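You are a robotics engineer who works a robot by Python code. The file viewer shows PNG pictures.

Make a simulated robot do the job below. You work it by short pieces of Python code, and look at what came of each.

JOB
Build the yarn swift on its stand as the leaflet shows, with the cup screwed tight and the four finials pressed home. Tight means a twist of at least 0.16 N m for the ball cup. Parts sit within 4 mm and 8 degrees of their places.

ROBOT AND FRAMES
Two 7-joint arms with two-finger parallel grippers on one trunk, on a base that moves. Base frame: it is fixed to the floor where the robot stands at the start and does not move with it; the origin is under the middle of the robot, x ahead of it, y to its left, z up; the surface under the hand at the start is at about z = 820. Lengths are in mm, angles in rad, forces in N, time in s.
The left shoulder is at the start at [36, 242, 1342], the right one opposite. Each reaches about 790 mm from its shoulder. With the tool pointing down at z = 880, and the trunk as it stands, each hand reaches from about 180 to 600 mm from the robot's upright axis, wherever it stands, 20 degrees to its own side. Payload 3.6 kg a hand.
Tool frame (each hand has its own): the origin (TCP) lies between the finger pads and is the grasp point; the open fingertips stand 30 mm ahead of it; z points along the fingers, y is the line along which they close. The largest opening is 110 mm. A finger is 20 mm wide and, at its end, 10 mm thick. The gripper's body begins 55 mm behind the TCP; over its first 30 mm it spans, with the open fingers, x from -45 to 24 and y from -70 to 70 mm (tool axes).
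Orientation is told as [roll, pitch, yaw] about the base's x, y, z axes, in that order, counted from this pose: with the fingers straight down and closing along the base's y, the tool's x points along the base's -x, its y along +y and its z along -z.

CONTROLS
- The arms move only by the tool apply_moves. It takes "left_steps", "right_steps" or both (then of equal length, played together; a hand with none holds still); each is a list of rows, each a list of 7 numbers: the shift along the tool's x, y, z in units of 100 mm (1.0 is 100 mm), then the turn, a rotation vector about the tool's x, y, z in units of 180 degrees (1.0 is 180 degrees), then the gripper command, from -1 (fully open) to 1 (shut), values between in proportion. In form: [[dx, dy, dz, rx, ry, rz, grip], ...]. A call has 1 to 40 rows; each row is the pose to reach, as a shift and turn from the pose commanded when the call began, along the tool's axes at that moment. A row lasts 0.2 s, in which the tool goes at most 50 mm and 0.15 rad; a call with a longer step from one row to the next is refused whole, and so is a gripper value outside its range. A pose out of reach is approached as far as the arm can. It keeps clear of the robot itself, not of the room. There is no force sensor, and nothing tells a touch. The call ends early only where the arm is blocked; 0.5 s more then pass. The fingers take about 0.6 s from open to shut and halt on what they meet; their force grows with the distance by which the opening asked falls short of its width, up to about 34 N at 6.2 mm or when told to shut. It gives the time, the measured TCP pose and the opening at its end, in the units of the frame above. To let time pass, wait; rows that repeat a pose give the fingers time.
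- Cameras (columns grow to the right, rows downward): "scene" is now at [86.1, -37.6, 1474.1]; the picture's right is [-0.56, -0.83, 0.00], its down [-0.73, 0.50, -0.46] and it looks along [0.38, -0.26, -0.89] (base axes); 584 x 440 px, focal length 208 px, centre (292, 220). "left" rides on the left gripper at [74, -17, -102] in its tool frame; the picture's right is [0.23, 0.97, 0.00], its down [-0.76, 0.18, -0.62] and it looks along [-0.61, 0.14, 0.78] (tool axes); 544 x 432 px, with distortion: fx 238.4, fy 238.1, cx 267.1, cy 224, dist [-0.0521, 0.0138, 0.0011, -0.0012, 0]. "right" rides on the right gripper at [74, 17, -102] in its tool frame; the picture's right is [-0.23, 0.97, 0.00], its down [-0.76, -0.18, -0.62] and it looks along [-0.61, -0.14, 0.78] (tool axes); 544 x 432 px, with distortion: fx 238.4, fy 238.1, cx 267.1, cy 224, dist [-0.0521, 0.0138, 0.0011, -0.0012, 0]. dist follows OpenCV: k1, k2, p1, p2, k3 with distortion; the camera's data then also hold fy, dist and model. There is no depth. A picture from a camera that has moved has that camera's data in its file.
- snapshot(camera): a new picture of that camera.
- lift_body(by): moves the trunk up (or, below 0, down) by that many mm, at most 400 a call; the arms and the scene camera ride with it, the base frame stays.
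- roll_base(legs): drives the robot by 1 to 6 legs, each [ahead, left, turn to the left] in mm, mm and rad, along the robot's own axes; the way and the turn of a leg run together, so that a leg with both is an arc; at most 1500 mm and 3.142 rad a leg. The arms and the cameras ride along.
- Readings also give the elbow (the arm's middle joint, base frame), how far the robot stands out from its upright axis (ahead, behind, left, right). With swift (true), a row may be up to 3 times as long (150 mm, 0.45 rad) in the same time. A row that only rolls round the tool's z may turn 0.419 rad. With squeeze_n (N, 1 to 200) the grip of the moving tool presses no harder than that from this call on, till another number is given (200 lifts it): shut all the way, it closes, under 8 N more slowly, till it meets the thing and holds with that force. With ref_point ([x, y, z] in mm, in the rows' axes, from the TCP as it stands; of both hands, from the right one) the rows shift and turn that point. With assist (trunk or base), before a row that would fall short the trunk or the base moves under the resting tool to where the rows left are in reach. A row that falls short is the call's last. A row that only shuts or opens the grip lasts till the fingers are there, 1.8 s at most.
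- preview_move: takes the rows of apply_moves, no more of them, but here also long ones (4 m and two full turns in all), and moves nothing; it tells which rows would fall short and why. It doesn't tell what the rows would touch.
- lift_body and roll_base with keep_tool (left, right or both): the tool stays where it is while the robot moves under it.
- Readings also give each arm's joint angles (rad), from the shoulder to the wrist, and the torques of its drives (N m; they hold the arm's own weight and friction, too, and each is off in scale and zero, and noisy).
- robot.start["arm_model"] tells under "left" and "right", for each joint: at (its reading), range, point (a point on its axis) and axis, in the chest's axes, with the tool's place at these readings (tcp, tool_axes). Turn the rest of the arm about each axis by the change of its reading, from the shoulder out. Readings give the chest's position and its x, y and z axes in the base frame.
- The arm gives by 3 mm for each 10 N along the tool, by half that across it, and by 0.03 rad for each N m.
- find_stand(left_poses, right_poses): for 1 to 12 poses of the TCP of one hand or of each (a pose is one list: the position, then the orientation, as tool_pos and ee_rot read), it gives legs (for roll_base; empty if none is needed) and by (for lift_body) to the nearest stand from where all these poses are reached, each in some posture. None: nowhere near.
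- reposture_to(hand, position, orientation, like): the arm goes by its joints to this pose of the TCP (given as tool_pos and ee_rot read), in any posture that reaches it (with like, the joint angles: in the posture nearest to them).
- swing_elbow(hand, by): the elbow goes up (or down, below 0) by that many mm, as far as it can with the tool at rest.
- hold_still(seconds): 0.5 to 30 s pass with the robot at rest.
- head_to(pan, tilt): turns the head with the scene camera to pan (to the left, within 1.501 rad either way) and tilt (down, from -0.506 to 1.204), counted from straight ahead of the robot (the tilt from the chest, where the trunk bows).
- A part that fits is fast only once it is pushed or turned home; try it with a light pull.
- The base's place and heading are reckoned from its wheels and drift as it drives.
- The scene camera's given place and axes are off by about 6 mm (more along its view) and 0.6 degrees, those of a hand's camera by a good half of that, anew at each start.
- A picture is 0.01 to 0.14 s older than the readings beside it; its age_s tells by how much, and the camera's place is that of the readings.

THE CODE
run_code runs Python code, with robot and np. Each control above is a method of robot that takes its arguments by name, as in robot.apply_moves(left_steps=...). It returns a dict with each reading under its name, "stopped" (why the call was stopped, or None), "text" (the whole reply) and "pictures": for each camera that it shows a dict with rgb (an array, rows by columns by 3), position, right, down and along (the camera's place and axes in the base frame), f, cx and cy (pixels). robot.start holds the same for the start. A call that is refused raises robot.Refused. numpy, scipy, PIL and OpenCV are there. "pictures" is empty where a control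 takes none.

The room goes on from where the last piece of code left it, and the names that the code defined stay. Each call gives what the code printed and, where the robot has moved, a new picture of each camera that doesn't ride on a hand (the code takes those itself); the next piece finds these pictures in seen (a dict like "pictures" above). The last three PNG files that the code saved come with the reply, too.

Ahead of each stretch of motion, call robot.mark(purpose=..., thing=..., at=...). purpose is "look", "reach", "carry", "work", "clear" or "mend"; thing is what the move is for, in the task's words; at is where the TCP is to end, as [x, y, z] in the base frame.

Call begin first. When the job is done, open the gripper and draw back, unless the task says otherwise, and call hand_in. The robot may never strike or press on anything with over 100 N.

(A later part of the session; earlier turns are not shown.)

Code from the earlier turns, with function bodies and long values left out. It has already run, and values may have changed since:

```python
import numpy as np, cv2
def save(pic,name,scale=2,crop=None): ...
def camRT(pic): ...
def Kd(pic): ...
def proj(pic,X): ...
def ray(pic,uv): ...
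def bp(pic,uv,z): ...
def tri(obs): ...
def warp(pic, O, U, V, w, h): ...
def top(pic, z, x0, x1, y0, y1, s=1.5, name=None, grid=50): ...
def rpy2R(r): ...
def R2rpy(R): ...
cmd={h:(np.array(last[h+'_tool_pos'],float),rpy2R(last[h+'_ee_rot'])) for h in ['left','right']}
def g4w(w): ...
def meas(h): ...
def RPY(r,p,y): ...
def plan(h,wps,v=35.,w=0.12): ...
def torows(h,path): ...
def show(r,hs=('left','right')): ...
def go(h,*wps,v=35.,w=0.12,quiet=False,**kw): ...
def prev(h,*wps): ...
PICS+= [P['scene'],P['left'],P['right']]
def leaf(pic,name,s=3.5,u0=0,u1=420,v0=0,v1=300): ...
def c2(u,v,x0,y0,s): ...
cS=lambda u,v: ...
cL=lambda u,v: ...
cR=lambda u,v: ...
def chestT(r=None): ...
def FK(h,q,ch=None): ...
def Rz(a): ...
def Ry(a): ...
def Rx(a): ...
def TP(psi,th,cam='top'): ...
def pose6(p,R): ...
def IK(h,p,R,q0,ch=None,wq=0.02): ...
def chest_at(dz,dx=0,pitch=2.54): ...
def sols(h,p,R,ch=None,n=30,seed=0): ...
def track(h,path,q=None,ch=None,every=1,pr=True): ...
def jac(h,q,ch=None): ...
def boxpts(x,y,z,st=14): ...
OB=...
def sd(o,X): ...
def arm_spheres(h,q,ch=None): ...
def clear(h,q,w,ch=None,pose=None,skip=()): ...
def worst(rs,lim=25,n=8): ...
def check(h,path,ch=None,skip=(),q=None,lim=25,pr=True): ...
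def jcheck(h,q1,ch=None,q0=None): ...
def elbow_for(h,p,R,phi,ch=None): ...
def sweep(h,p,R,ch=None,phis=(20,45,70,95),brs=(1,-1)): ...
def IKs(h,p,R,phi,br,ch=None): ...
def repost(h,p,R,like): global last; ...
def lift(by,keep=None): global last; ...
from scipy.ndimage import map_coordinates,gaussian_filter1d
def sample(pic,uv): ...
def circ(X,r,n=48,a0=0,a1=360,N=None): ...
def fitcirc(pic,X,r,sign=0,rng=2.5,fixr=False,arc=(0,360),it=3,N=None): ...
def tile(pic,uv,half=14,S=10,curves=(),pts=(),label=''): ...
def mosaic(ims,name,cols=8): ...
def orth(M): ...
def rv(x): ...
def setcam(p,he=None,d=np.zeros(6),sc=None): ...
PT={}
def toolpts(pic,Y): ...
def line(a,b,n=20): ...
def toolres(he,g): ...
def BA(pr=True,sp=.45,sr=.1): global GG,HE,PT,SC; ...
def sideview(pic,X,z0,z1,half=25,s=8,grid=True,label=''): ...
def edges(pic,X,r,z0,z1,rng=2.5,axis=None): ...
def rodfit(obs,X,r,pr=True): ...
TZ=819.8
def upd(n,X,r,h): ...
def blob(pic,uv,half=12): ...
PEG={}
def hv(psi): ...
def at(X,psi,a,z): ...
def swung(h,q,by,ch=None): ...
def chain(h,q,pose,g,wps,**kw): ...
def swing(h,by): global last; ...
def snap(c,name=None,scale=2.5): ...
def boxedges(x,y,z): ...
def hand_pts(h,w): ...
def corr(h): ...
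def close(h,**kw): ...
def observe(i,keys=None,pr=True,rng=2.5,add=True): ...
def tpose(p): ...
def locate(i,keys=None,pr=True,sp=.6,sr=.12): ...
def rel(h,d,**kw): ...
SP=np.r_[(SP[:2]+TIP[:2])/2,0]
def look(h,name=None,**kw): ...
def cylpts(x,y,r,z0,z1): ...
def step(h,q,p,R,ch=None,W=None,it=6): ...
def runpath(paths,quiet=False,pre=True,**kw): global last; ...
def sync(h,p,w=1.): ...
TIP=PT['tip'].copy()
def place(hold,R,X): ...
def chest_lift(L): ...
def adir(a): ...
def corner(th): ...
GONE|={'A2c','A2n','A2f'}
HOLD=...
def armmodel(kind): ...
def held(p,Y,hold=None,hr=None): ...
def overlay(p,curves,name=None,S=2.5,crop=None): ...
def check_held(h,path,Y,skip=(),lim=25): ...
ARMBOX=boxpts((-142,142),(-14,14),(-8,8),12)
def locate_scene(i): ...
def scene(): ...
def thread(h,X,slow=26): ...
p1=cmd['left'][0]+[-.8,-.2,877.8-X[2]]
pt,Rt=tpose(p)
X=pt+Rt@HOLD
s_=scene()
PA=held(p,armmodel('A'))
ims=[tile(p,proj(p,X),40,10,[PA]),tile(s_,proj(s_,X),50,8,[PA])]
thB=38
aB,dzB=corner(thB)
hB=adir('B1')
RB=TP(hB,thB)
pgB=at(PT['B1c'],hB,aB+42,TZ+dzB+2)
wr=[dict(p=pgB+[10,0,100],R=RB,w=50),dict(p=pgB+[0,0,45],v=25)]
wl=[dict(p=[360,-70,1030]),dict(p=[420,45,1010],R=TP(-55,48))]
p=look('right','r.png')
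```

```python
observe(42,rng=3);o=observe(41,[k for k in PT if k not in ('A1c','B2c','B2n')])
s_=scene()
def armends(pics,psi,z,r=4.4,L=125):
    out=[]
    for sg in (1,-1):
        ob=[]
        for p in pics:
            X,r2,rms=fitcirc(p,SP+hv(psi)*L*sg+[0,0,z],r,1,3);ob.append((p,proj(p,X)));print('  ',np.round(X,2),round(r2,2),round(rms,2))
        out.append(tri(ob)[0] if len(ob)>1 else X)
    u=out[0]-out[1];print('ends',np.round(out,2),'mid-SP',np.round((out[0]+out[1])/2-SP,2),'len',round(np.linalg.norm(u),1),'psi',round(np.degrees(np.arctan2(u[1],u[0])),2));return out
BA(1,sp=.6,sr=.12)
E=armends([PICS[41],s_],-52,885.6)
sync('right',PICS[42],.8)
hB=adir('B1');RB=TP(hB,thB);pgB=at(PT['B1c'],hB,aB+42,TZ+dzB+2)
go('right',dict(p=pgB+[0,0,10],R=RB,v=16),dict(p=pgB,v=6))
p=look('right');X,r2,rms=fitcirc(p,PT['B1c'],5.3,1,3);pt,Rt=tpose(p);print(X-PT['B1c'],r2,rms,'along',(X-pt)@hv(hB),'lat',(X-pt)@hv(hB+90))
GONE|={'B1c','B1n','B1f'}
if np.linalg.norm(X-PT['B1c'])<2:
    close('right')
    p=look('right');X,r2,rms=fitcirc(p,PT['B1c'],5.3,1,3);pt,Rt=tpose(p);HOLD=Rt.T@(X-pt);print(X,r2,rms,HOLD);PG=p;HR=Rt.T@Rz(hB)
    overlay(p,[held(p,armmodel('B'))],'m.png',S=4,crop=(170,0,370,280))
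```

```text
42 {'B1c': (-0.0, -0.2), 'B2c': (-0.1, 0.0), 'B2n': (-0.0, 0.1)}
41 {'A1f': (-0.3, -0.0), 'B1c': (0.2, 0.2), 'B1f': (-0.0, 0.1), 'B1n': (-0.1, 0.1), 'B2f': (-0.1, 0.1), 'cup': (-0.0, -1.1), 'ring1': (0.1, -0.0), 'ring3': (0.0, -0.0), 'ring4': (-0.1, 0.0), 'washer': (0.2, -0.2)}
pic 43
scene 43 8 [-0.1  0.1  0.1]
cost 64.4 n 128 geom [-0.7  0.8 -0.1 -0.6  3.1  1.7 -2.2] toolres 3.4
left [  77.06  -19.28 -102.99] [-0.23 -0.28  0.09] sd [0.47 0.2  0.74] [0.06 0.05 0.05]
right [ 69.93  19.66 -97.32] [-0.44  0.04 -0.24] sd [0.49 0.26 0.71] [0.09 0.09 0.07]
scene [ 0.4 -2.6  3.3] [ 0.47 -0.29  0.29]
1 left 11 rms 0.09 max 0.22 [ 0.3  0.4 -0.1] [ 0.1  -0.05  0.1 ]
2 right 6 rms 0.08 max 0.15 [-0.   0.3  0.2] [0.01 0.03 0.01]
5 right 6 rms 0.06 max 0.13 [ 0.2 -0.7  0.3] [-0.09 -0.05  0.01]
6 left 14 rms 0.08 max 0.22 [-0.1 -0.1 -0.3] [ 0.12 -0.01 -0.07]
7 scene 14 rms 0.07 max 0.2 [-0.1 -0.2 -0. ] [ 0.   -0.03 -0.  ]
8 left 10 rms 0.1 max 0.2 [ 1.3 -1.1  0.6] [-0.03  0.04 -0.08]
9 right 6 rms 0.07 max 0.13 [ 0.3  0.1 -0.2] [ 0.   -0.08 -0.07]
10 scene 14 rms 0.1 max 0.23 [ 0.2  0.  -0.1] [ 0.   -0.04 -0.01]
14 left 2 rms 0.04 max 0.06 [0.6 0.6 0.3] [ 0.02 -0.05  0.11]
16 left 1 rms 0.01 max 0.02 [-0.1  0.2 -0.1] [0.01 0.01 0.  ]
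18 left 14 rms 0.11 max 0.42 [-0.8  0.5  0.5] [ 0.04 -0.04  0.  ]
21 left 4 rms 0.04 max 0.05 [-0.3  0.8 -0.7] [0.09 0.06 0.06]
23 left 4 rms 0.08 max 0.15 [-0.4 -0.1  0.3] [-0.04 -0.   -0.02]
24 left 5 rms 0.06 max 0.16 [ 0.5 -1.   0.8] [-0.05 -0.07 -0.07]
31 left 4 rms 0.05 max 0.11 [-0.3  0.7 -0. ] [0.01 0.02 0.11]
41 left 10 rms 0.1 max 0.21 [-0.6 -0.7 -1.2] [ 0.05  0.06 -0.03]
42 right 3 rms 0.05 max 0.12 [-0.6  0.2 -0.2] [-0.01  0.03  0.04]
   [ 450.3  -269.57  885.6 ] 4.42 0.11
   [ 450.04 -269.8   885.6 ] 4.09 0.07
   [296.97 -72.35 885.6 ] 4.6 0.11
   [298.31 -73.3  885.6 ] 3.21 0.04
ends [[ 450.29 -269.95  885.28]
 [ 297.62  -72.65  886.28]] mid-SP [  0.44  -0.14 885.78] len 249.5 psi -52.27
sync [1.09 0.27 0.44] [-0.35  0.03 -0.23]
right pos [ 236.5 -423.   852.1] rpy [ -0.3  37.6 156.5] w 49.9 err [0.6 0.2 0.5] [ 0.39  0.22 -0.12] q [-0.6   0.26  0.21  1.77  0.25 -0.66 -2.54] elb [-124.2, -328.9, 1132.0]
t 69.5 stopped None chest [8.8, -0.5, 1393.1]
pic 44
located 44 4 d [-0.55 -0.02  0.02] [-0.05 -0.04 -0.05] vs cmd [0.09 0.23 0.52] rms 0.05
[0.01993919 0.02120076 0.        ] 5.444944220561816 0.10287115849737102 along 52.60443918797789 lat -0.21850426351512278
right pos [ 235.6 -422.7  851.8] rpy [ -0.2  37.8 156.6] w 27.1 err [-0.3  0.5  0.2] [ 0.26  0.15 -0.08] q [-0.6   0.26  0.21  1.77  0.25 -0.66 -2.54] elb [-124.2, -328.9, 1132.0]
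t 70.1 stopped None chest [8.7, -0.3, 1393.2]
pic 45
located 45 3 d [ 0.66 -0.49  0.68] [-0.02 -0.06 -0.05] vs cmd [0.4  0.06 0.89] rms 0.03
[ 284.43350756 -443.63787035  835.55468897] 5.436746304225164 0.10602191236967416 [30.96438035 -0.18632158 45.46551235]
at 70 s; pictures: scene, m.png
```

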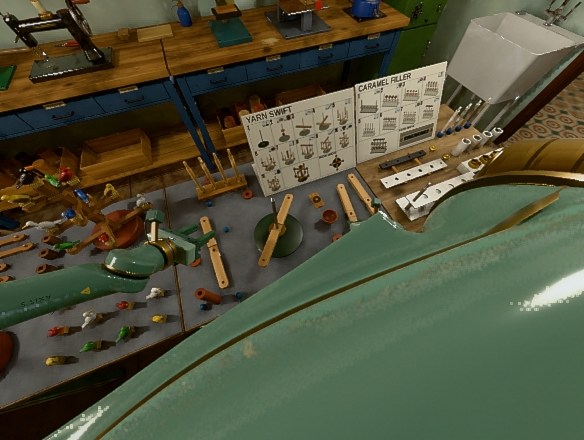

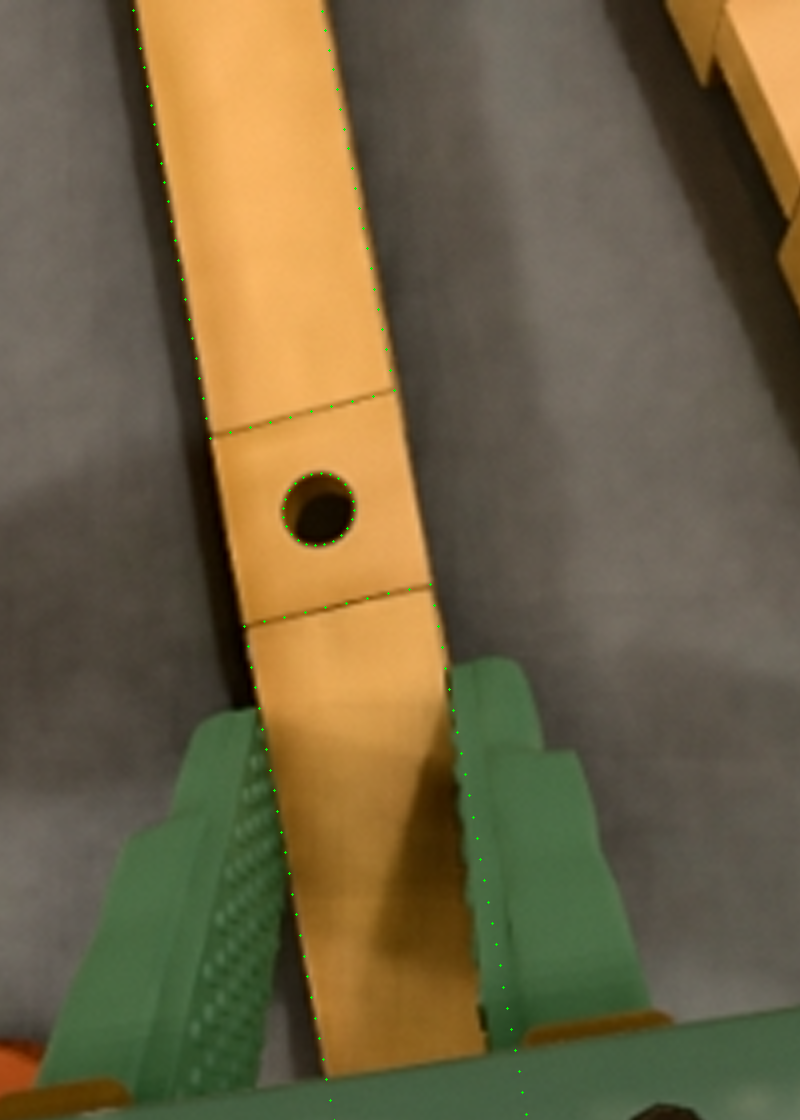

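```python
def linefit(pic,A,B,N,rng=1.5,n=4):
    """offsets (mm along N) of the picture's edge from the 3D line A-B, in n pieces"""
    out=[];s=np.linspace(-rng,rng,41)
    for k in range(n):
        Y=line(A+(B-A)*k/n,A+(B-A)*(k+1)/n,12)
        G=gaussian_filter1d(sample(pic,proj(pic,Y[:,None]+s[None,:,None]*N)),1.5,axis=1,order=1,mode='nearest')
        g=np.linalg.norm(G,axis=2).mean(0);j=int(np.clip(g.argmax(),1,39));a,b,c=g[j-1:j+2]
        out.append(s[j]+np.clip(.5*(a-c)/(a-2*b+c-1e-9),-1,1)*(s[1]-s[0]))
    return np.array(out)
def heldyaw(p,kind,x0=18,x1=85):
    zt=8 if kind=='A' else 0;pt,Rt=tpose(p);N=Rt@HR[:,1]
    o=[linefit(p,held(p,[x0,s*14,zt]),held(p,[x1,s*14,zt]),N) for s in (-1,1)]
    xs=x0+(x1-x0)*(np.arange(4)+.5)/4;m=(o[0]+o[1])/2;k=np.polyfit(xs,m,1)
    print('edges',np.round(o[0],2),np.round(o[1],2),'yaw',round(np.degrees(k[0]),2),'off',round(k[1],2),'yaw through hole',round(np.degrees((m@xs)/(xs@xs)),2));return np.degrees(k[0])
TIP=PT['tip'].copy();SP=np.r_[TIP[:2]+[.2,.1],0];print(TIP)
dy=heldyaw(PG,'B');HR=HR@Rz(dy)
del OB['B1']
PSA=-52.27;Rs=Rz(PSA+90)@HR.T
ptop=place(HOLD,Rs,TIP+[0,0,16+6])
wps=[dict(p=pgB+[0,0,12],v=8),dict(p=pgB+[10,0,110]),dict(p=[315,-340,1085],R=Rz(15)@HR.T),dict(p=ptop+[12,-35,14],R=Rs),dict(p=ptop+[1,-4,4],v=20),dict(p=ptop,v=8)]
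path=plan('right',wps+[dict(p=ptop-[0,0,199])]);check('right',path);check_held('right',plan('right',wps),(ARMBOX-[0,0,8])@HR.T+HOLD,lim=40)
prev('right',*wps,dict(p=ptop-[0,0,199]),dict(p=ptop-[0,0,150]))
```

```text
[ 373.67031643 -171.56276486 1061.81990787]
edges [-0.62 -0.64 -0.68 -0.85] [-0.3  -0.34 -0.39 -0.49] yaw -0.23 off -0.33 yaw through hole -0.56
  rows 24 ikerr 0.0 margin [0.44 0.67 1.76 0.06 1.63 1.44 0.27] min|j6| 0.67 qend [ 0.01  0.82 -0.8   1.87  0.58 -0.7  -2.72] elbow [  45. -457. 1165.]
  clear: [(('fing', 'table'), 8, 0), (('fing', 'LA'), 9, 23), (('fing', 'discS'), 10, 23), (('fing', 'spindle'), 21, 18), (('fing', 'spoolS'), 23, 23)]
  clear: [(('held', 'table'), 5, 0), (('held', 'spindle'), 5, 17), (('held', 'B2'), 35, 0)]
every row is in reach
at 70 s; pictures: scene
```

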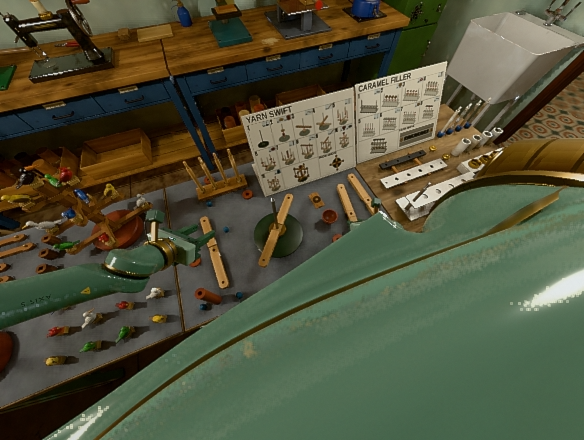

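```python
robot.mark(purpose='carry',thing='lower crossarm with the notch down',at=list(map(float,ptop-[0,0,199])))
go('right',*wps)
p=look('right','r.png');pt,Rt=tpose(p);X=pt+Rt@HOLD;print(X-TIP);heldyaw(p,'B')
s_=scene()
mosaic([tile(p,proj(p,X),16,25,[circ(X,5.3)[0],circ(TIP,3)[0]]),tile(s_,proj(s_,X),80,5,[held(p,armmodel('B'))])],'m.png')
```

```text
right pos [ 332.5 -203.8 1101.8] rpy [  -0.6   38.1 -142.7] w 27.1 err [0.  0.1 1.1] [ 0.42 -0.04 -0.11] q [-0.06  0.87 -0.31  2.46  1.12 -1.46 -2.52] elb [40.3, -473.5, 1179.7]
t 74.1 stopped None chest [9.0, -0.5, 1392.4]
pic 46
located 46 7 d [ 0.3  -1.41  0.73] [-0.   -0.09 -0.02] vs cmd [ 0.32 -1.36  1.78] rms 0.2
[ 0.43264849 -1.3341966  24.10200654]
edges [-0.68 -0.64 -0.64 -0.91] [-0.28 -0.39 -0.26 -0.27] yaw -0.09 off -0.43 yaw through hole -0.51
pic 47
scene 47 6 [-0.2 -0.1 -0.1]
at 74 s; pictures: scene, r.png, m.png
```

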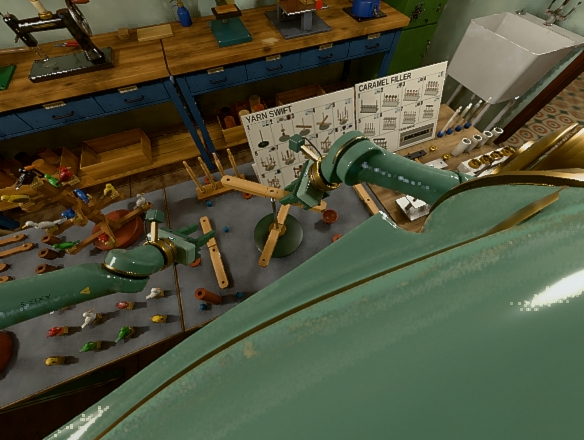

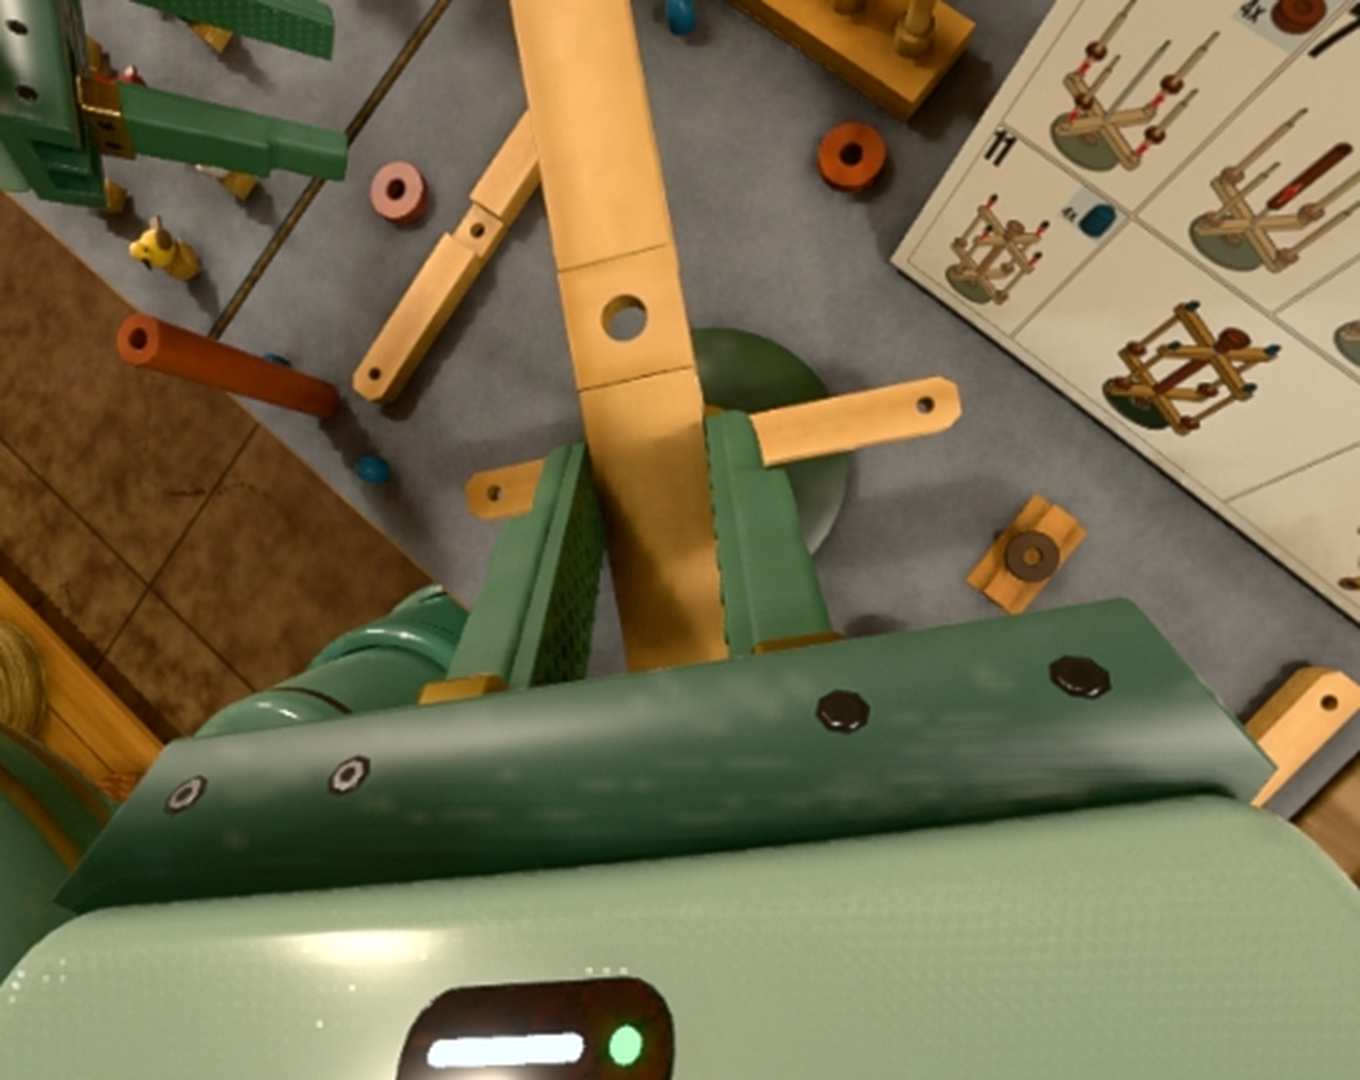

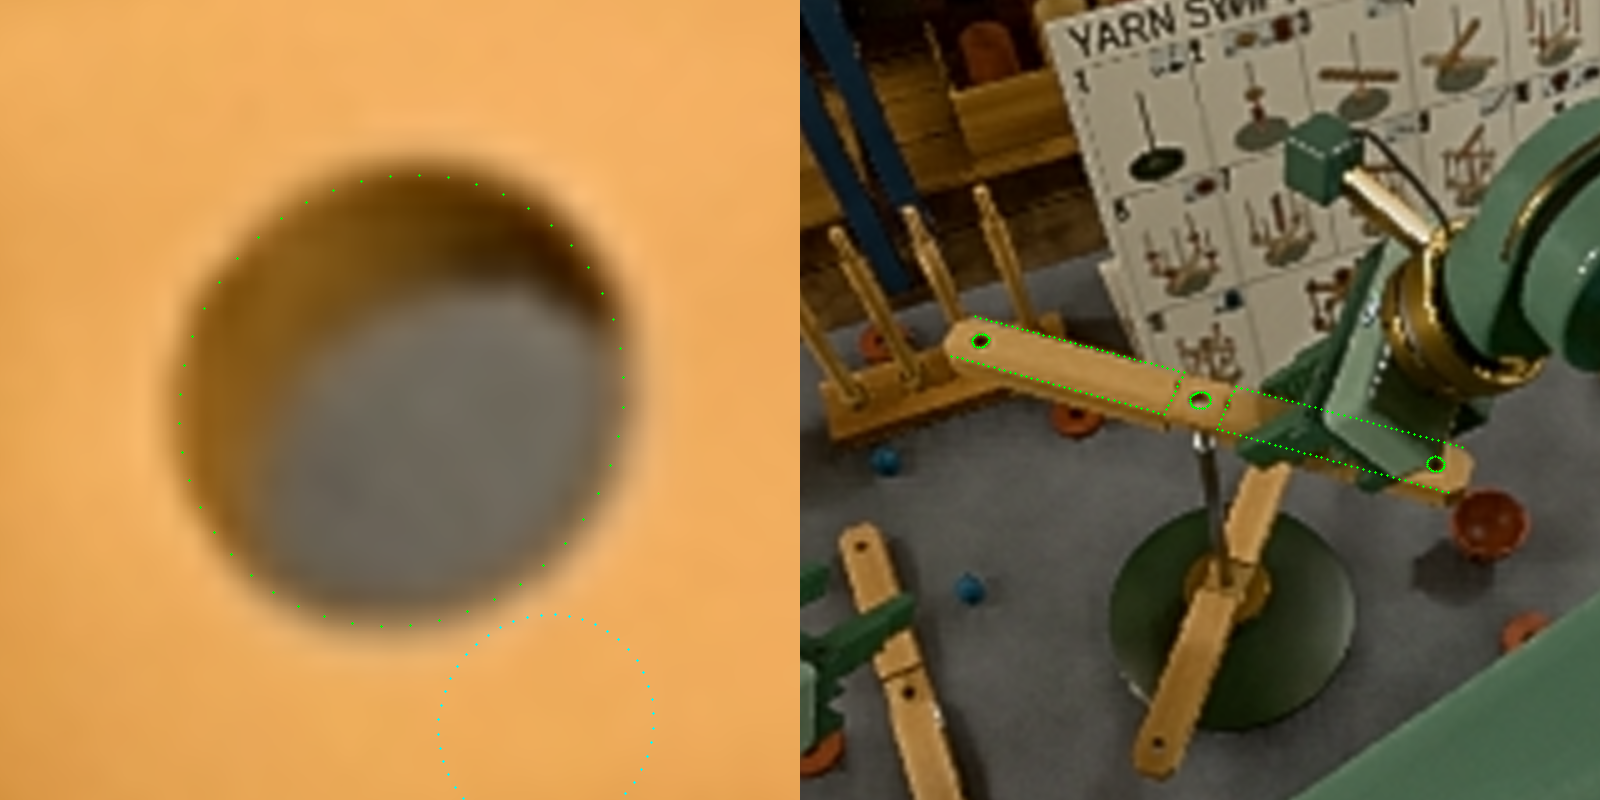

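```python
d=np.r_[(TIP-X)[:2],-13.5]
go('right',rel('right',d,v=7))
p=look('right');pt,Rt=tpose(p);X=pt+Rt@HOLD;print(X-TIP)
E=armends([p],PSA,885.5)
mosaic([tile(p,proj(p,X),16,25,[circ(X,5.3)[0],circ(TIP,3)[0]])],'m.png')
```

```text
right pos [ 332.1 -203.9 1087.5] rpy [  -0.6   38.1 -142.7] w 27.1 err [ 0.  -1.4  0.3] [ 0.42 -0.04 -0.11] q [-0.09  0.84 -0.31  2.44  1.08 -1.43 -2.56] elb [33.8, -464.9, 1176.5]
t 74.9 stopped None chest [9.1, -0.4, 1392.7]
pic 48
located 48 6 d [-0.1  -0.57  2.04] [-0.01 -0.05 -0.02] vs cmd [-0.05 -1.94  2.29] rms 0.14
[-0.38673419 -0.58390486 11.08668777]
   [ 450.25 -269.96  885.5 ] 4.48 0.07
   [296.69 -72.12 885.5 ] 4.57 0.11
ends [[ 450.25 -269.96  885.5 ]
 [ 296.69  -72.12  885.5 ]] mid-SP [ -0.4    0.42 885.5 ] len 250.4 psi -52.18
at 75 s; pictures: scene, m.png
```

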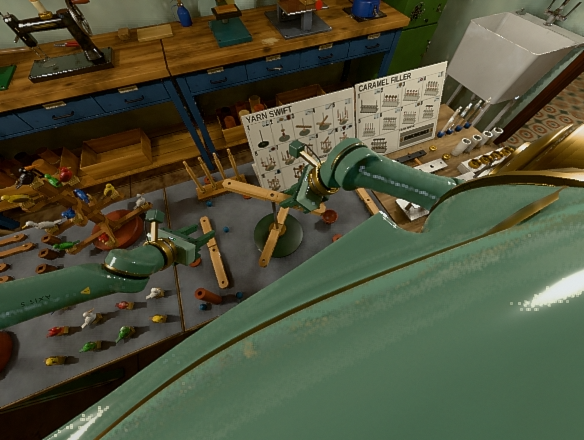

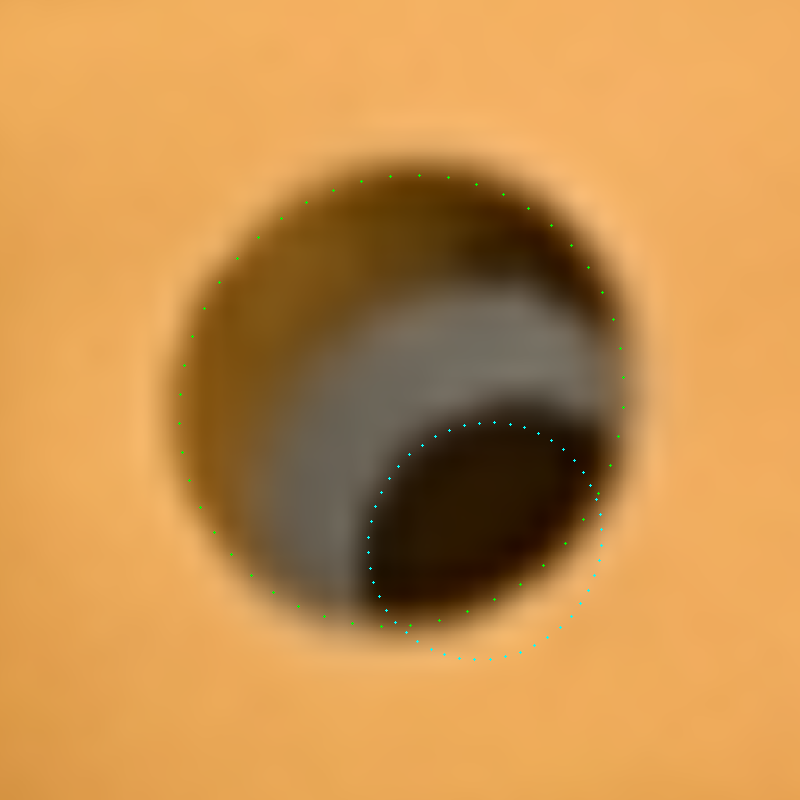

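```python
d=np.array([.55,.3,0])
go('right',rel('right',d+[0,0,-3]),rel('right',d+[0,0,-32],v=7))
p=look('right');pt,Rt=tpose(p);X=pt+Rt@HOLD;print(X-TIP)
Xt,r2,rms=fitcirc(p,TIP,3,-1,2.5);print('tip seen',Xt-TIP,r2,rms)
mosaic([tile(p,proj(p,X),40,10,[held(p,armmodel('B')),circ(TIP,3)[0]])],'m.png')
```

```text
right pos [ 332.5 -202.2 1055.4] rpy [  -0.6   38.  -142.7] w 27.1 err [-0.1  0.   0.2] [ 0.38  0.01 -0.11] q [-0.14  0.8  -0.34  2.36  0.99 -1.33 -2.66] elb [20.8, -458.2, 1168.2]
t 76.7 stopped None chest [8.8, -0.4, 1393.1]
pic 49
located 49 6 d [ 0.17 -0.67  1.3 ] [-0.03 -0.04 -0.07] vs cmd [ 0.07 -0.65  1.45] rms 0.1
[  0.3057698    0.95209233 -21.82774654]
tip seen [0.33131412 0.62346472 0.        ] 2.959199663627389 0.15801814423180627
at 77 s; pictures: scene, m.png
```

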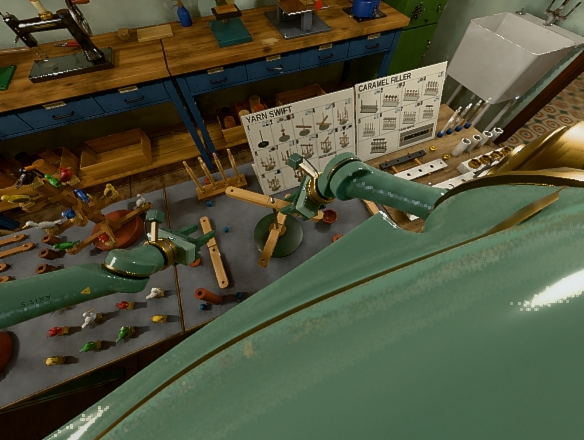

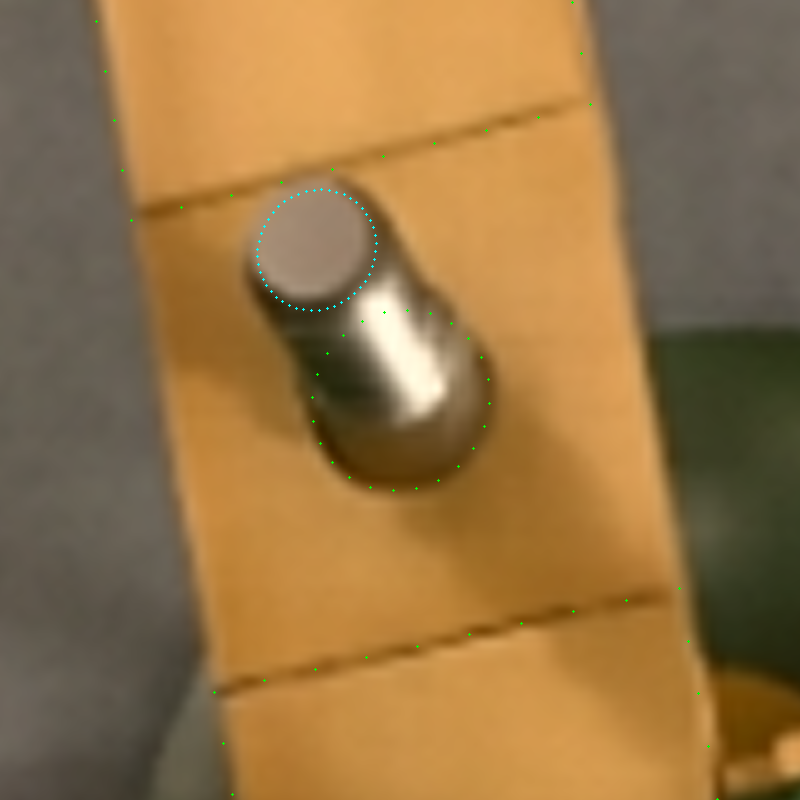

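```python
p1=cmd['right'][0]+[-.3,-.9,904.8-X[2]]
go('right',rel('right',[-.1,-.4,-20],v=12),dict(p=p1+[0,0,10],v=25),dict(p=p1,v=6))
p=look('right','r.png');pt,Rt=tpose(p);X=pt+Rt@HOLD;print(X-SP)
dy=heldyaw(p,'B');ub=Rt@HR[:,0];print('B heading',np.degrees(np.arctan2(ub[1],ub[0])),'+',dy,'pitch',np.degrees(ub[2]))
E=armends([p],PSA,885.5)
pl=look('left','l.png',keys=['A1f','ring1','ring3','ring4','washer','B2f'])
E=armends([pl],PSA,885.5);E=armends([pl],PSA+90,X[2])
```

```text
right pos [ 331.7 -201.9  921.1] rpy [  -0.6   38.2 -142.7] w 27.1 err [-0.6  1.2  1. ] [ 0.45 -0.08 -0.17] q [-0.03  0.84 -0.74  1.95  0.62 -0.76 -2.72] elb [38.4, -461.1, 1167.5]
t 78.7 stopped None chest [9.3, -0.3, 1393.0]
pic 50
located 50 2 d [ 0.17 -1.04  1.44] [-0.12 -0.07 -0.03] vs cmd [-0.43  0.18  2.49] rms 0.06
[ -0.65257573   0.77221532 905.90800217]
edges [-0.7  -0.64 -0.58 -0.78] [ 0.85 -0.21 -1.34 -0.35] yaw -0.84 off 0.28 yaw through hole -0.56
B heading 37.53321769380885 + -0.8375334954270284 pitch 0.32170510673709907
   [ 450.25 -269.3   885.5 ] 4.66 0.12
   [297.1  -71.63 885.5 ] 4.66 0.12
ends [[ 450.25 -269.3   885.5 ]
 [ 297.1   -71.63  885.5 ]] mid-SP [ -0.2   1.  885.5] len 250.1 psi -52.23
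pic 51
located 51 4 d [-0.55 -0.75 -0.97] [0.1  0.03 0.03] vs cmd [0.25 0.45 0.13] rms 0.14
   [ 450.08 -269.47  885.5 ] 4.38 0.12
   [296.86 -72.04 885.5 ] 4.54 0.1
ends [[ 450.08 -269.47  885.5 ]
 [ 296.86  -72.04  885.5 ]] mid-SP [ -0.4    0.71 885.5 ] len 249.9 psi -52.19
   [472.68 -95.09 905.91] 4.47 0.12
   [ 274.85 -247.41  905.91] 5.73 0.51
ends [[ 472.68  -95.09  905.91]
 [ 274.85 -247.41  905.91]] mid-SP [ -0.11   0.21 905.91] len 249.7 psi 37.59
at 79 s; pictures: scene, r.png, l.png
```

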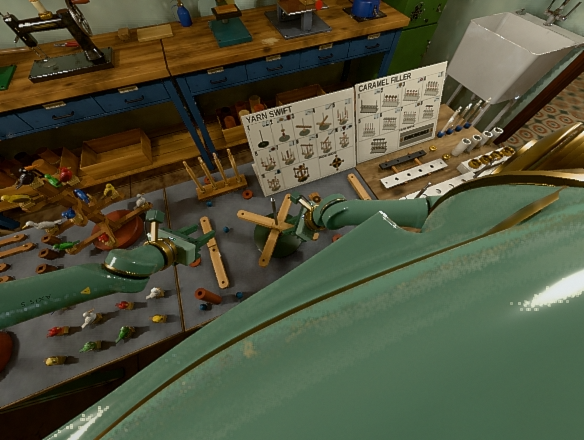

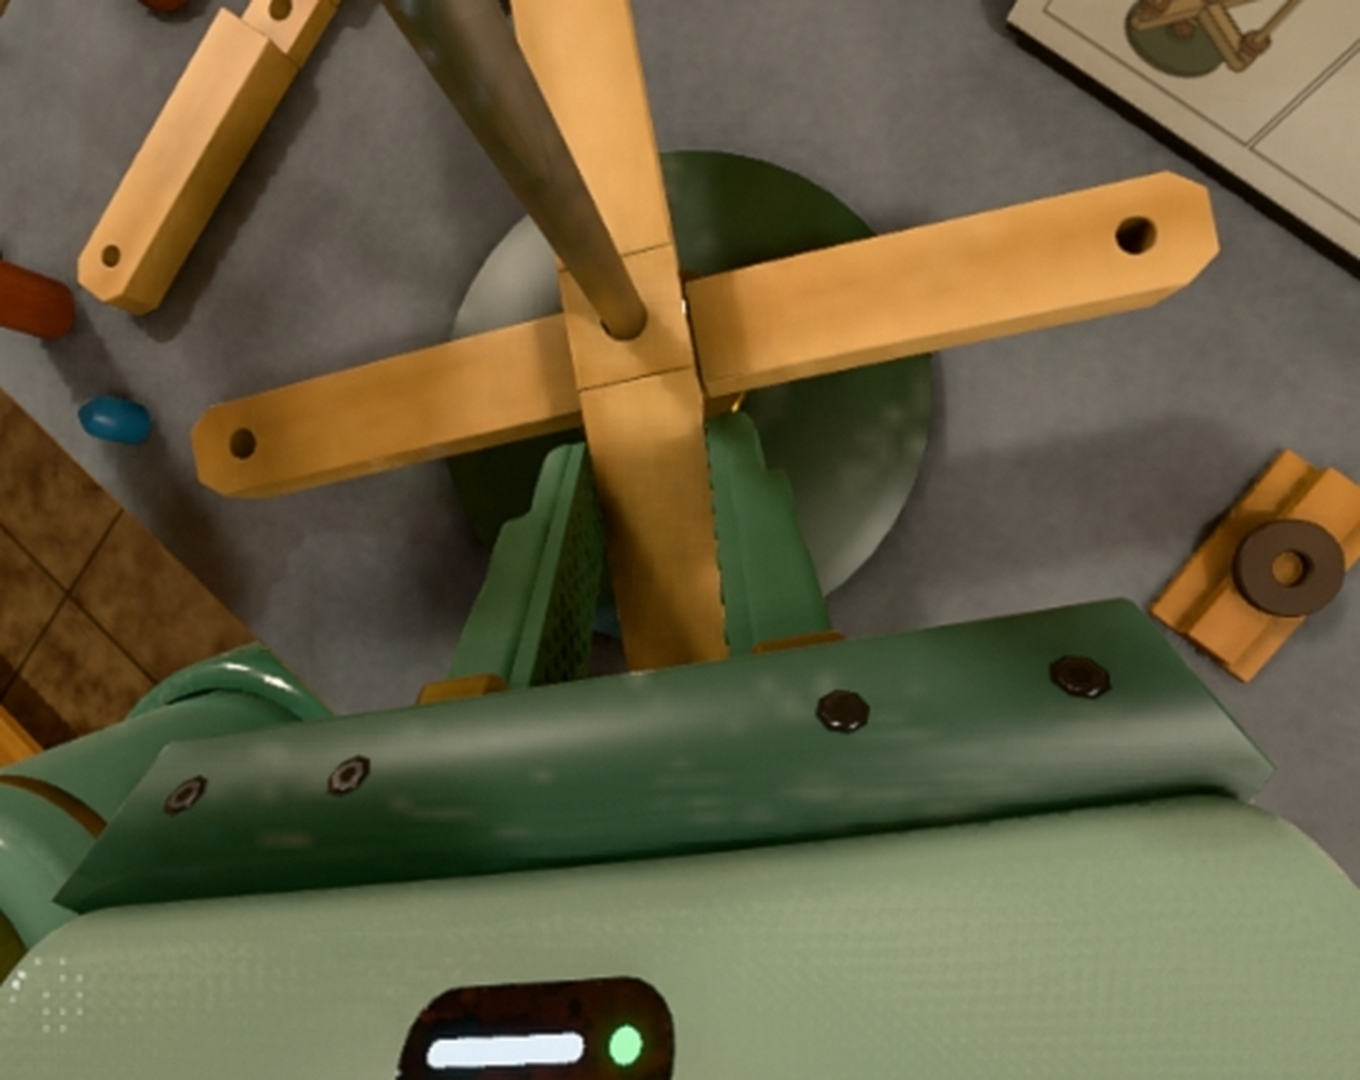

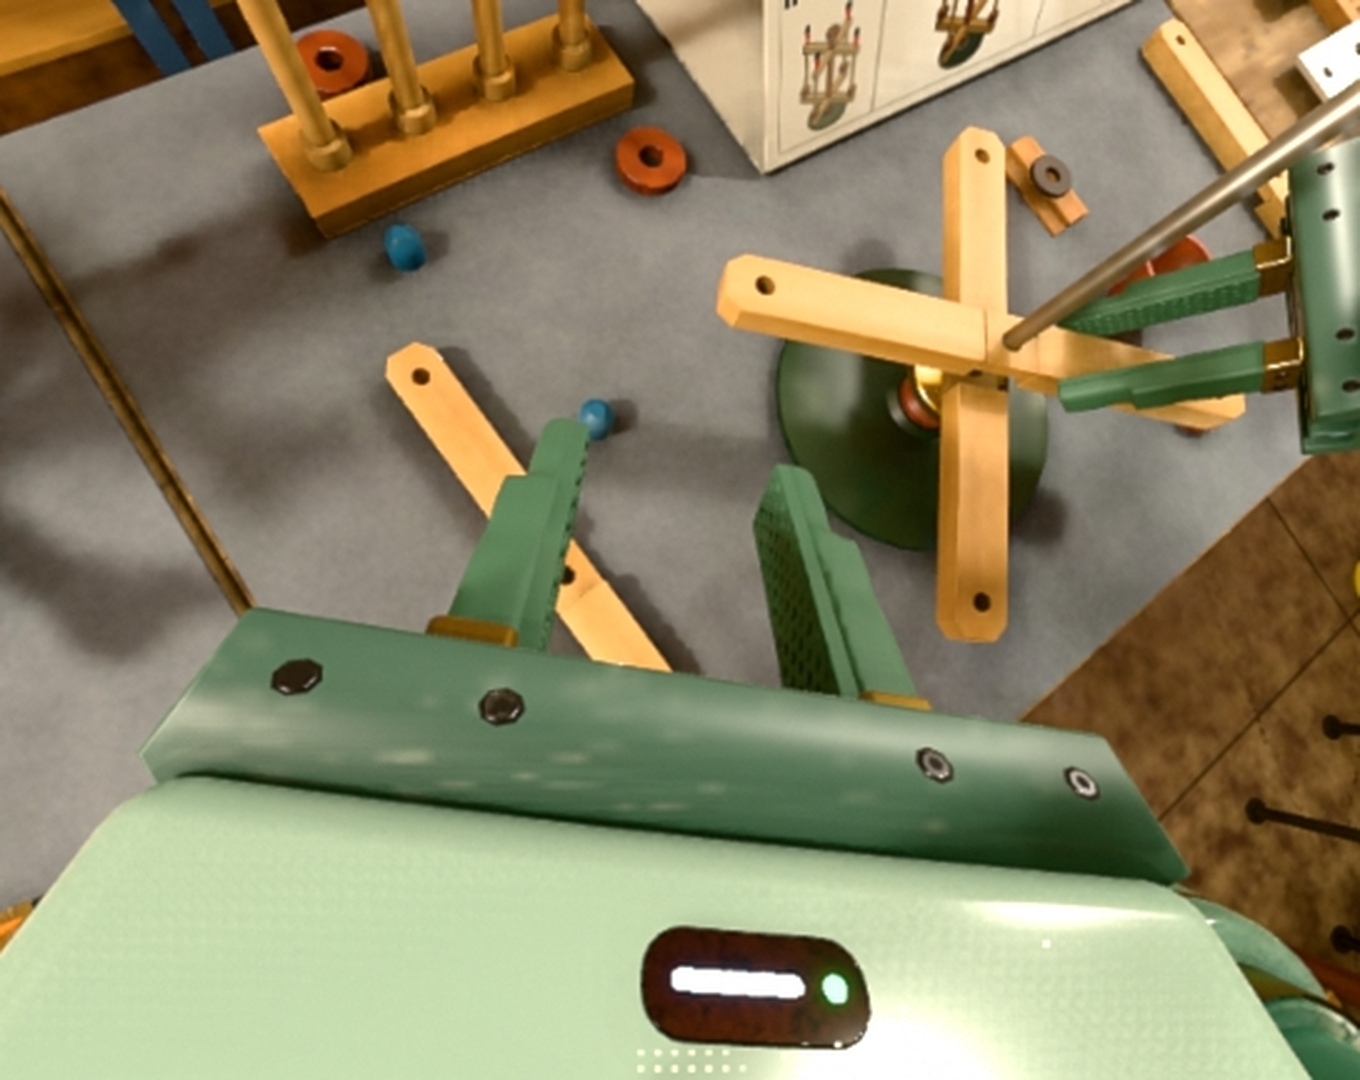

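```python
go('right',rel('right',[.15,0,-11],v=4))
p=look('right');pt,Rt=tpose(p);X=pt+Rt@HOLD;print(X-SP)
pl=look('left',keys=['A1f','ring1','ring3','ring4','washer','B2f'])
Xf,r2,rms=fitcirc(pl,held(p,[125,0,0]),4.4,1,3);print('far end vs model',Xf-held(p,[125,0,0]))
mosaic([tile(p,proj(p,X),50,8,[held(p,armmodel('B'))]),tile(pl,proj(pl,X),40,10,[held(p,armmodel('B'))])],'m.png')
```

```text
right pos [ 332.  -202.8  909.8] rpy [  -0.6   38.2 -142.7] w 27.1 err [-0.5  0.3  0.7] [ 0.45 -0.08 -0.17] q [ 0.02  0.85 -0.82  1.91  0.57 -0.71 -2.67] elb [47.3, -461.2, 1171.9]
t 79.6 stopped None chest [9.0, -0.4, 1393.2]
pic 52
located 52 1 d [0.26 0.23 0.33] [ 0.08 -0.01 -0.05] vs cmd [-0.19  0.56  1.08] rms 0.03
[ -0.27488875   1.18644443 893.57017131]
pic 53
located 53 5 d [-0.81 -0.83 -0.86] [ 0.07  0.06 -0.02] vs cmd [-0.21  0.37  0.34] rms 0.12
far end vs model [ 0.05341163 -1.1207991   0.        ]
at 80 s; pictures: scene, m.png
```

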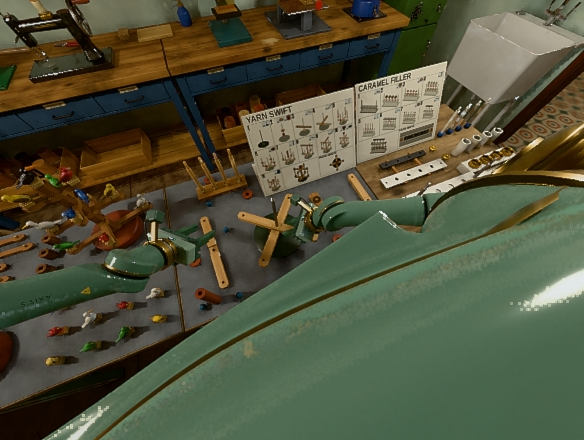

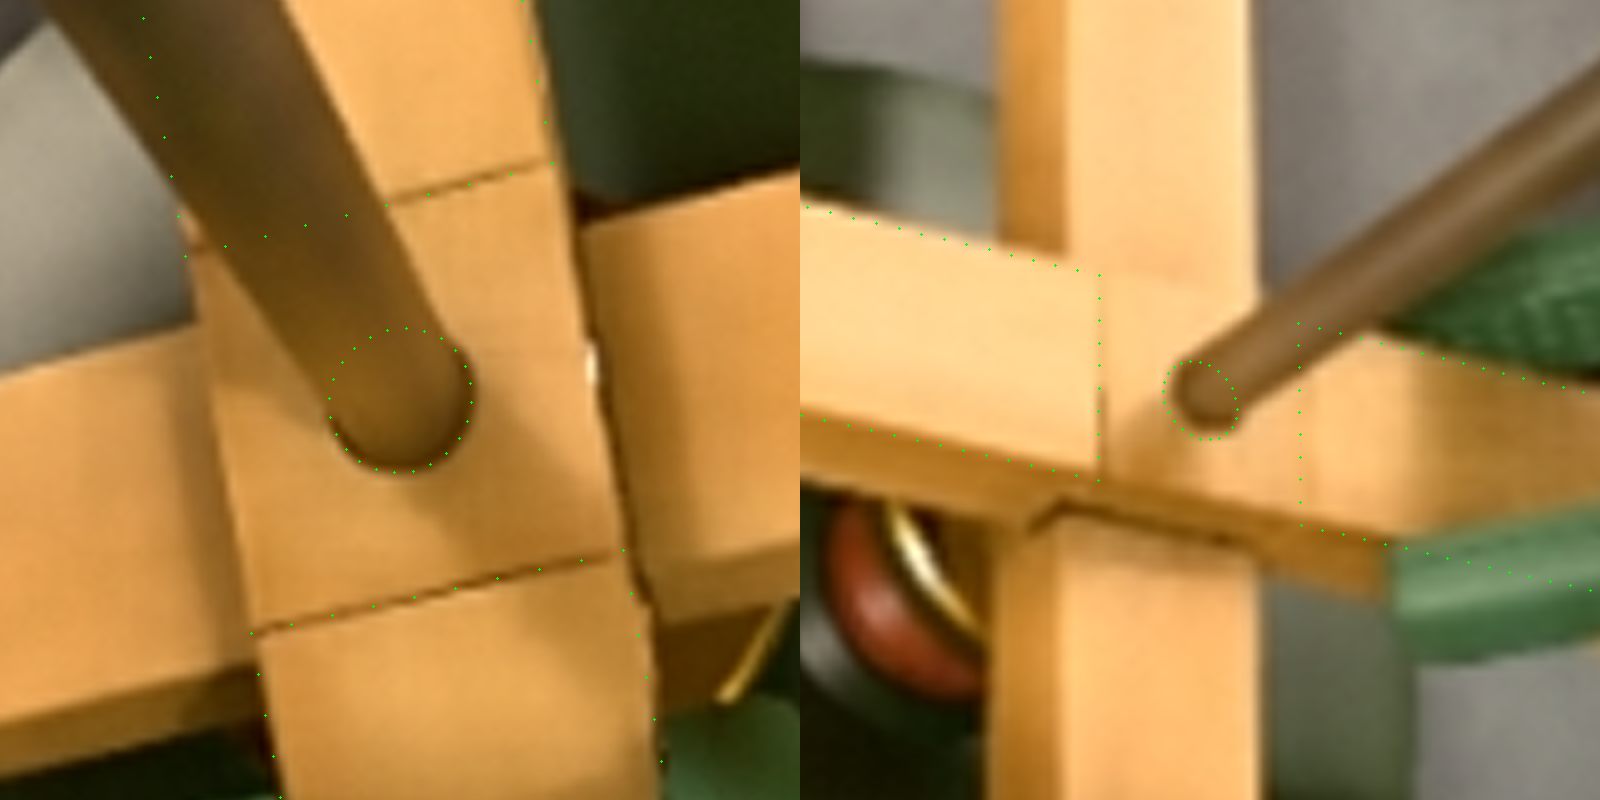

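```python
go('right',rel('right',[0,-.2,-8.8],v=3))
p=look('right');pt,Rt=tpose(p);X=pt+Rt@HOLD;print(X-SP)
pl=look('left',keys=['A1f','ring1','ring3','ring4','washer','B2f'])
Xf,r2,rms=fitcirc(pl,held(p,[125,0,0]),4.4,1,3);print('far end vs model',Xf-held(p,[125,0,0]))
mosaic([tile(p,proj(p,X),50,8,[held(p,armmodel('B'))]),tile(pl,proj(pl,X),40,10,[held(p,armmodel('B'))])],'m.png')
```

```text
right pos [ 331.  -202.1  901.5] rpy [  -0.5   38.2 -142.7] w 27.1 err [-1.5  1.2  1.2] [ 0.38 -0.14 -0.24] q [ 0.02  0.84 -0.83  1.88  0.56 -0.68 -2.68] elb [49.2, -462.4, 1169.0]
t 80.7 stopped None chest [8.9, -0.3, 1393.2]
pic 54
located 54 1 d [0.44 0.24 0.34] [ 0.08 -0.02 -0.08] vs cmd [-1.01  1.46  1.58] rms 0.04
[ -1.01528219   1.79386232 885.28236287]
pic 55
located 55 5 d [-0.68 -0.87 -1.04] [ 0.06  0.06 -0.05] vs cmd [-0.08  0.33  0.26] rms 0.13
far end vs model [ 0.82586441 -0.99143587  0.        ]
at 81 s; pictures: scene, m.png
```

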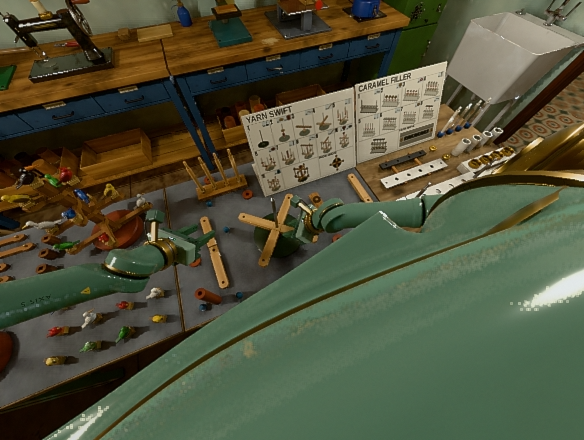

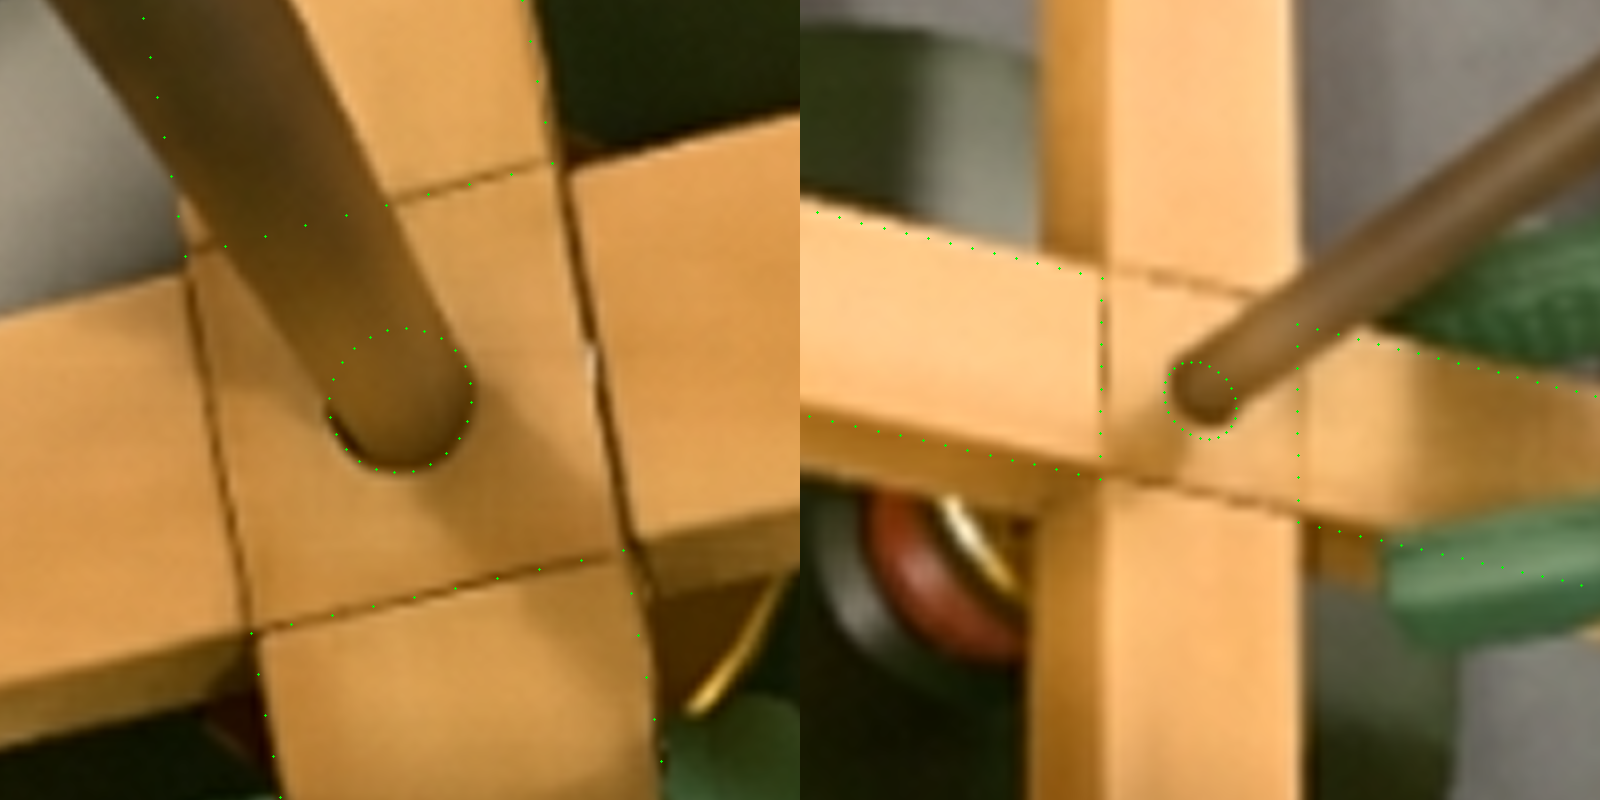

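```python
p1=cmd['right'][0].copy()
robot.mark(purpose='clear',thing='lower cross',at=list(map(float,p1+[5,-25,70])))
go('right',dict(w=46,n=2),dict(p=p1+[-2,-2,30],v=15),dict(p=p1+[10,-30,70]))
pr=look('right');pl=look('left','l.png',keys=['A1f','ring1','ring3','ring4','washer','B2f']);s_=scene()
EA=armends([pl,s_,pr],PSA,885.5);EB=armends([pl,s_],PSA+90,885.5)
for k,X in (('peg1',[695,-17,0]),('peg2',[685,-66,0]),('peg3',[675,-115,0]),('peg4',[665,-164,0])):
    PEG[k]=rodfit([(6,900,960),(8,870,915),(14,870,900),(18,880,940),(22,900,960),(31,870,900)] ,X,7)
ims=[sideview(PICS[i],PEG[k],820,1020,22,6.5,label=str(i)) for i,k in ((3,'peg4'),(6,'peg4'),(22,'peg1'),(27,'peg4'),(16,'peg4'))]
mosaic(ims,'m.png',5)
```

```text
right pos [ 341.4 -233.3  971.5] rpy [  -0.5   37.9 -142.6] w 46.1 err [-1.1  0.   1.2] [ 0.2   0.02 -0.1 ] q [ 0.08  1.04 -0.8   2.08  0.72 -0.77 -2.62] elb [59.7, -497.3, 1218.3]
t 82.7 stopped None chest [8.8, -0.3, 1393.2]
pic 56
located 56 2 d [ 0.69 -0.65  0.39] [-0.11 -0.09 -0.02] vs cmd [-0.36 -0.63  1.63] rms 0.05
pic 57
located 57 5 d [-0.77 -0.83 -0.84] [ 0.07  0.06 -0.02] vs cmd [-0.27  0.37  0.36] rms 0.12
pic 58
scene 58 5 [0.  0.  0.3]
   [ 450.11 -270.16  885.5 ] 4.47 0.12
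   [ 450.21 -270.22  885.5 ] 3.92 0.07
   [ 450.28 -269.91  885.5 ] 4.64 0.1
   [296.91 -72.37 885.5 ] 4.65 0.16
   [298.47 -72.24 885.5 ] 3.99 0.1
   [297.19 -71.76 885.5 ] 4.65 0.1
ends [[ 450.12 -270.    885.69]
 [ 297.61  -72.15  886.36]] mid-SP [ -0.01   0.39 886.03] len 249.8 psi -52.37
   [472.61 -94.77 885.5 ] 4.53 0.17
   [472.49 -94.73 885.5 ] 3.77 0.05
   [ 274.65 -247.63  885.5 ] 4.39 0.13
   [ 274.8  -247.29  885.5 ] 4.05 0.04
ends [[ 472.58  -94.77  885.44]
 [ 274.77 -247.25  885.75]] mid-SP [ -0.2    0.45 885.6 ] len 249.8 psi 37.63
[695.99 -18.53   0.  ] res [ 0.13 -0.16  0.03  0.05 -0.08  0.03] hw [7.11 7.13 6.98 7.15 7.18 7.11]
[686.03 -67.59   0.  ] res [ 0.31 -0.12 -0.14 -0.08  0.1  -0.08] hw [7.33 7.11 6.95 7.25 7.47 6.43]
[ 675.54 -116.23    0.  ] res [-0.38  0.3   0.26  0.25 -0.34 -0.09] hw [6.18 7.09 6.89 7.16 7.41 6.5 ]
[ 664.56 -165.21    0.  ] res [ 0.47 -0.12 -0.2   0.06 -0.15 -0.07] hw [7.22 6.93 6.89 7.3  7.27 6.91]
at 83 s; pictures: scene, l.png, m.png
```

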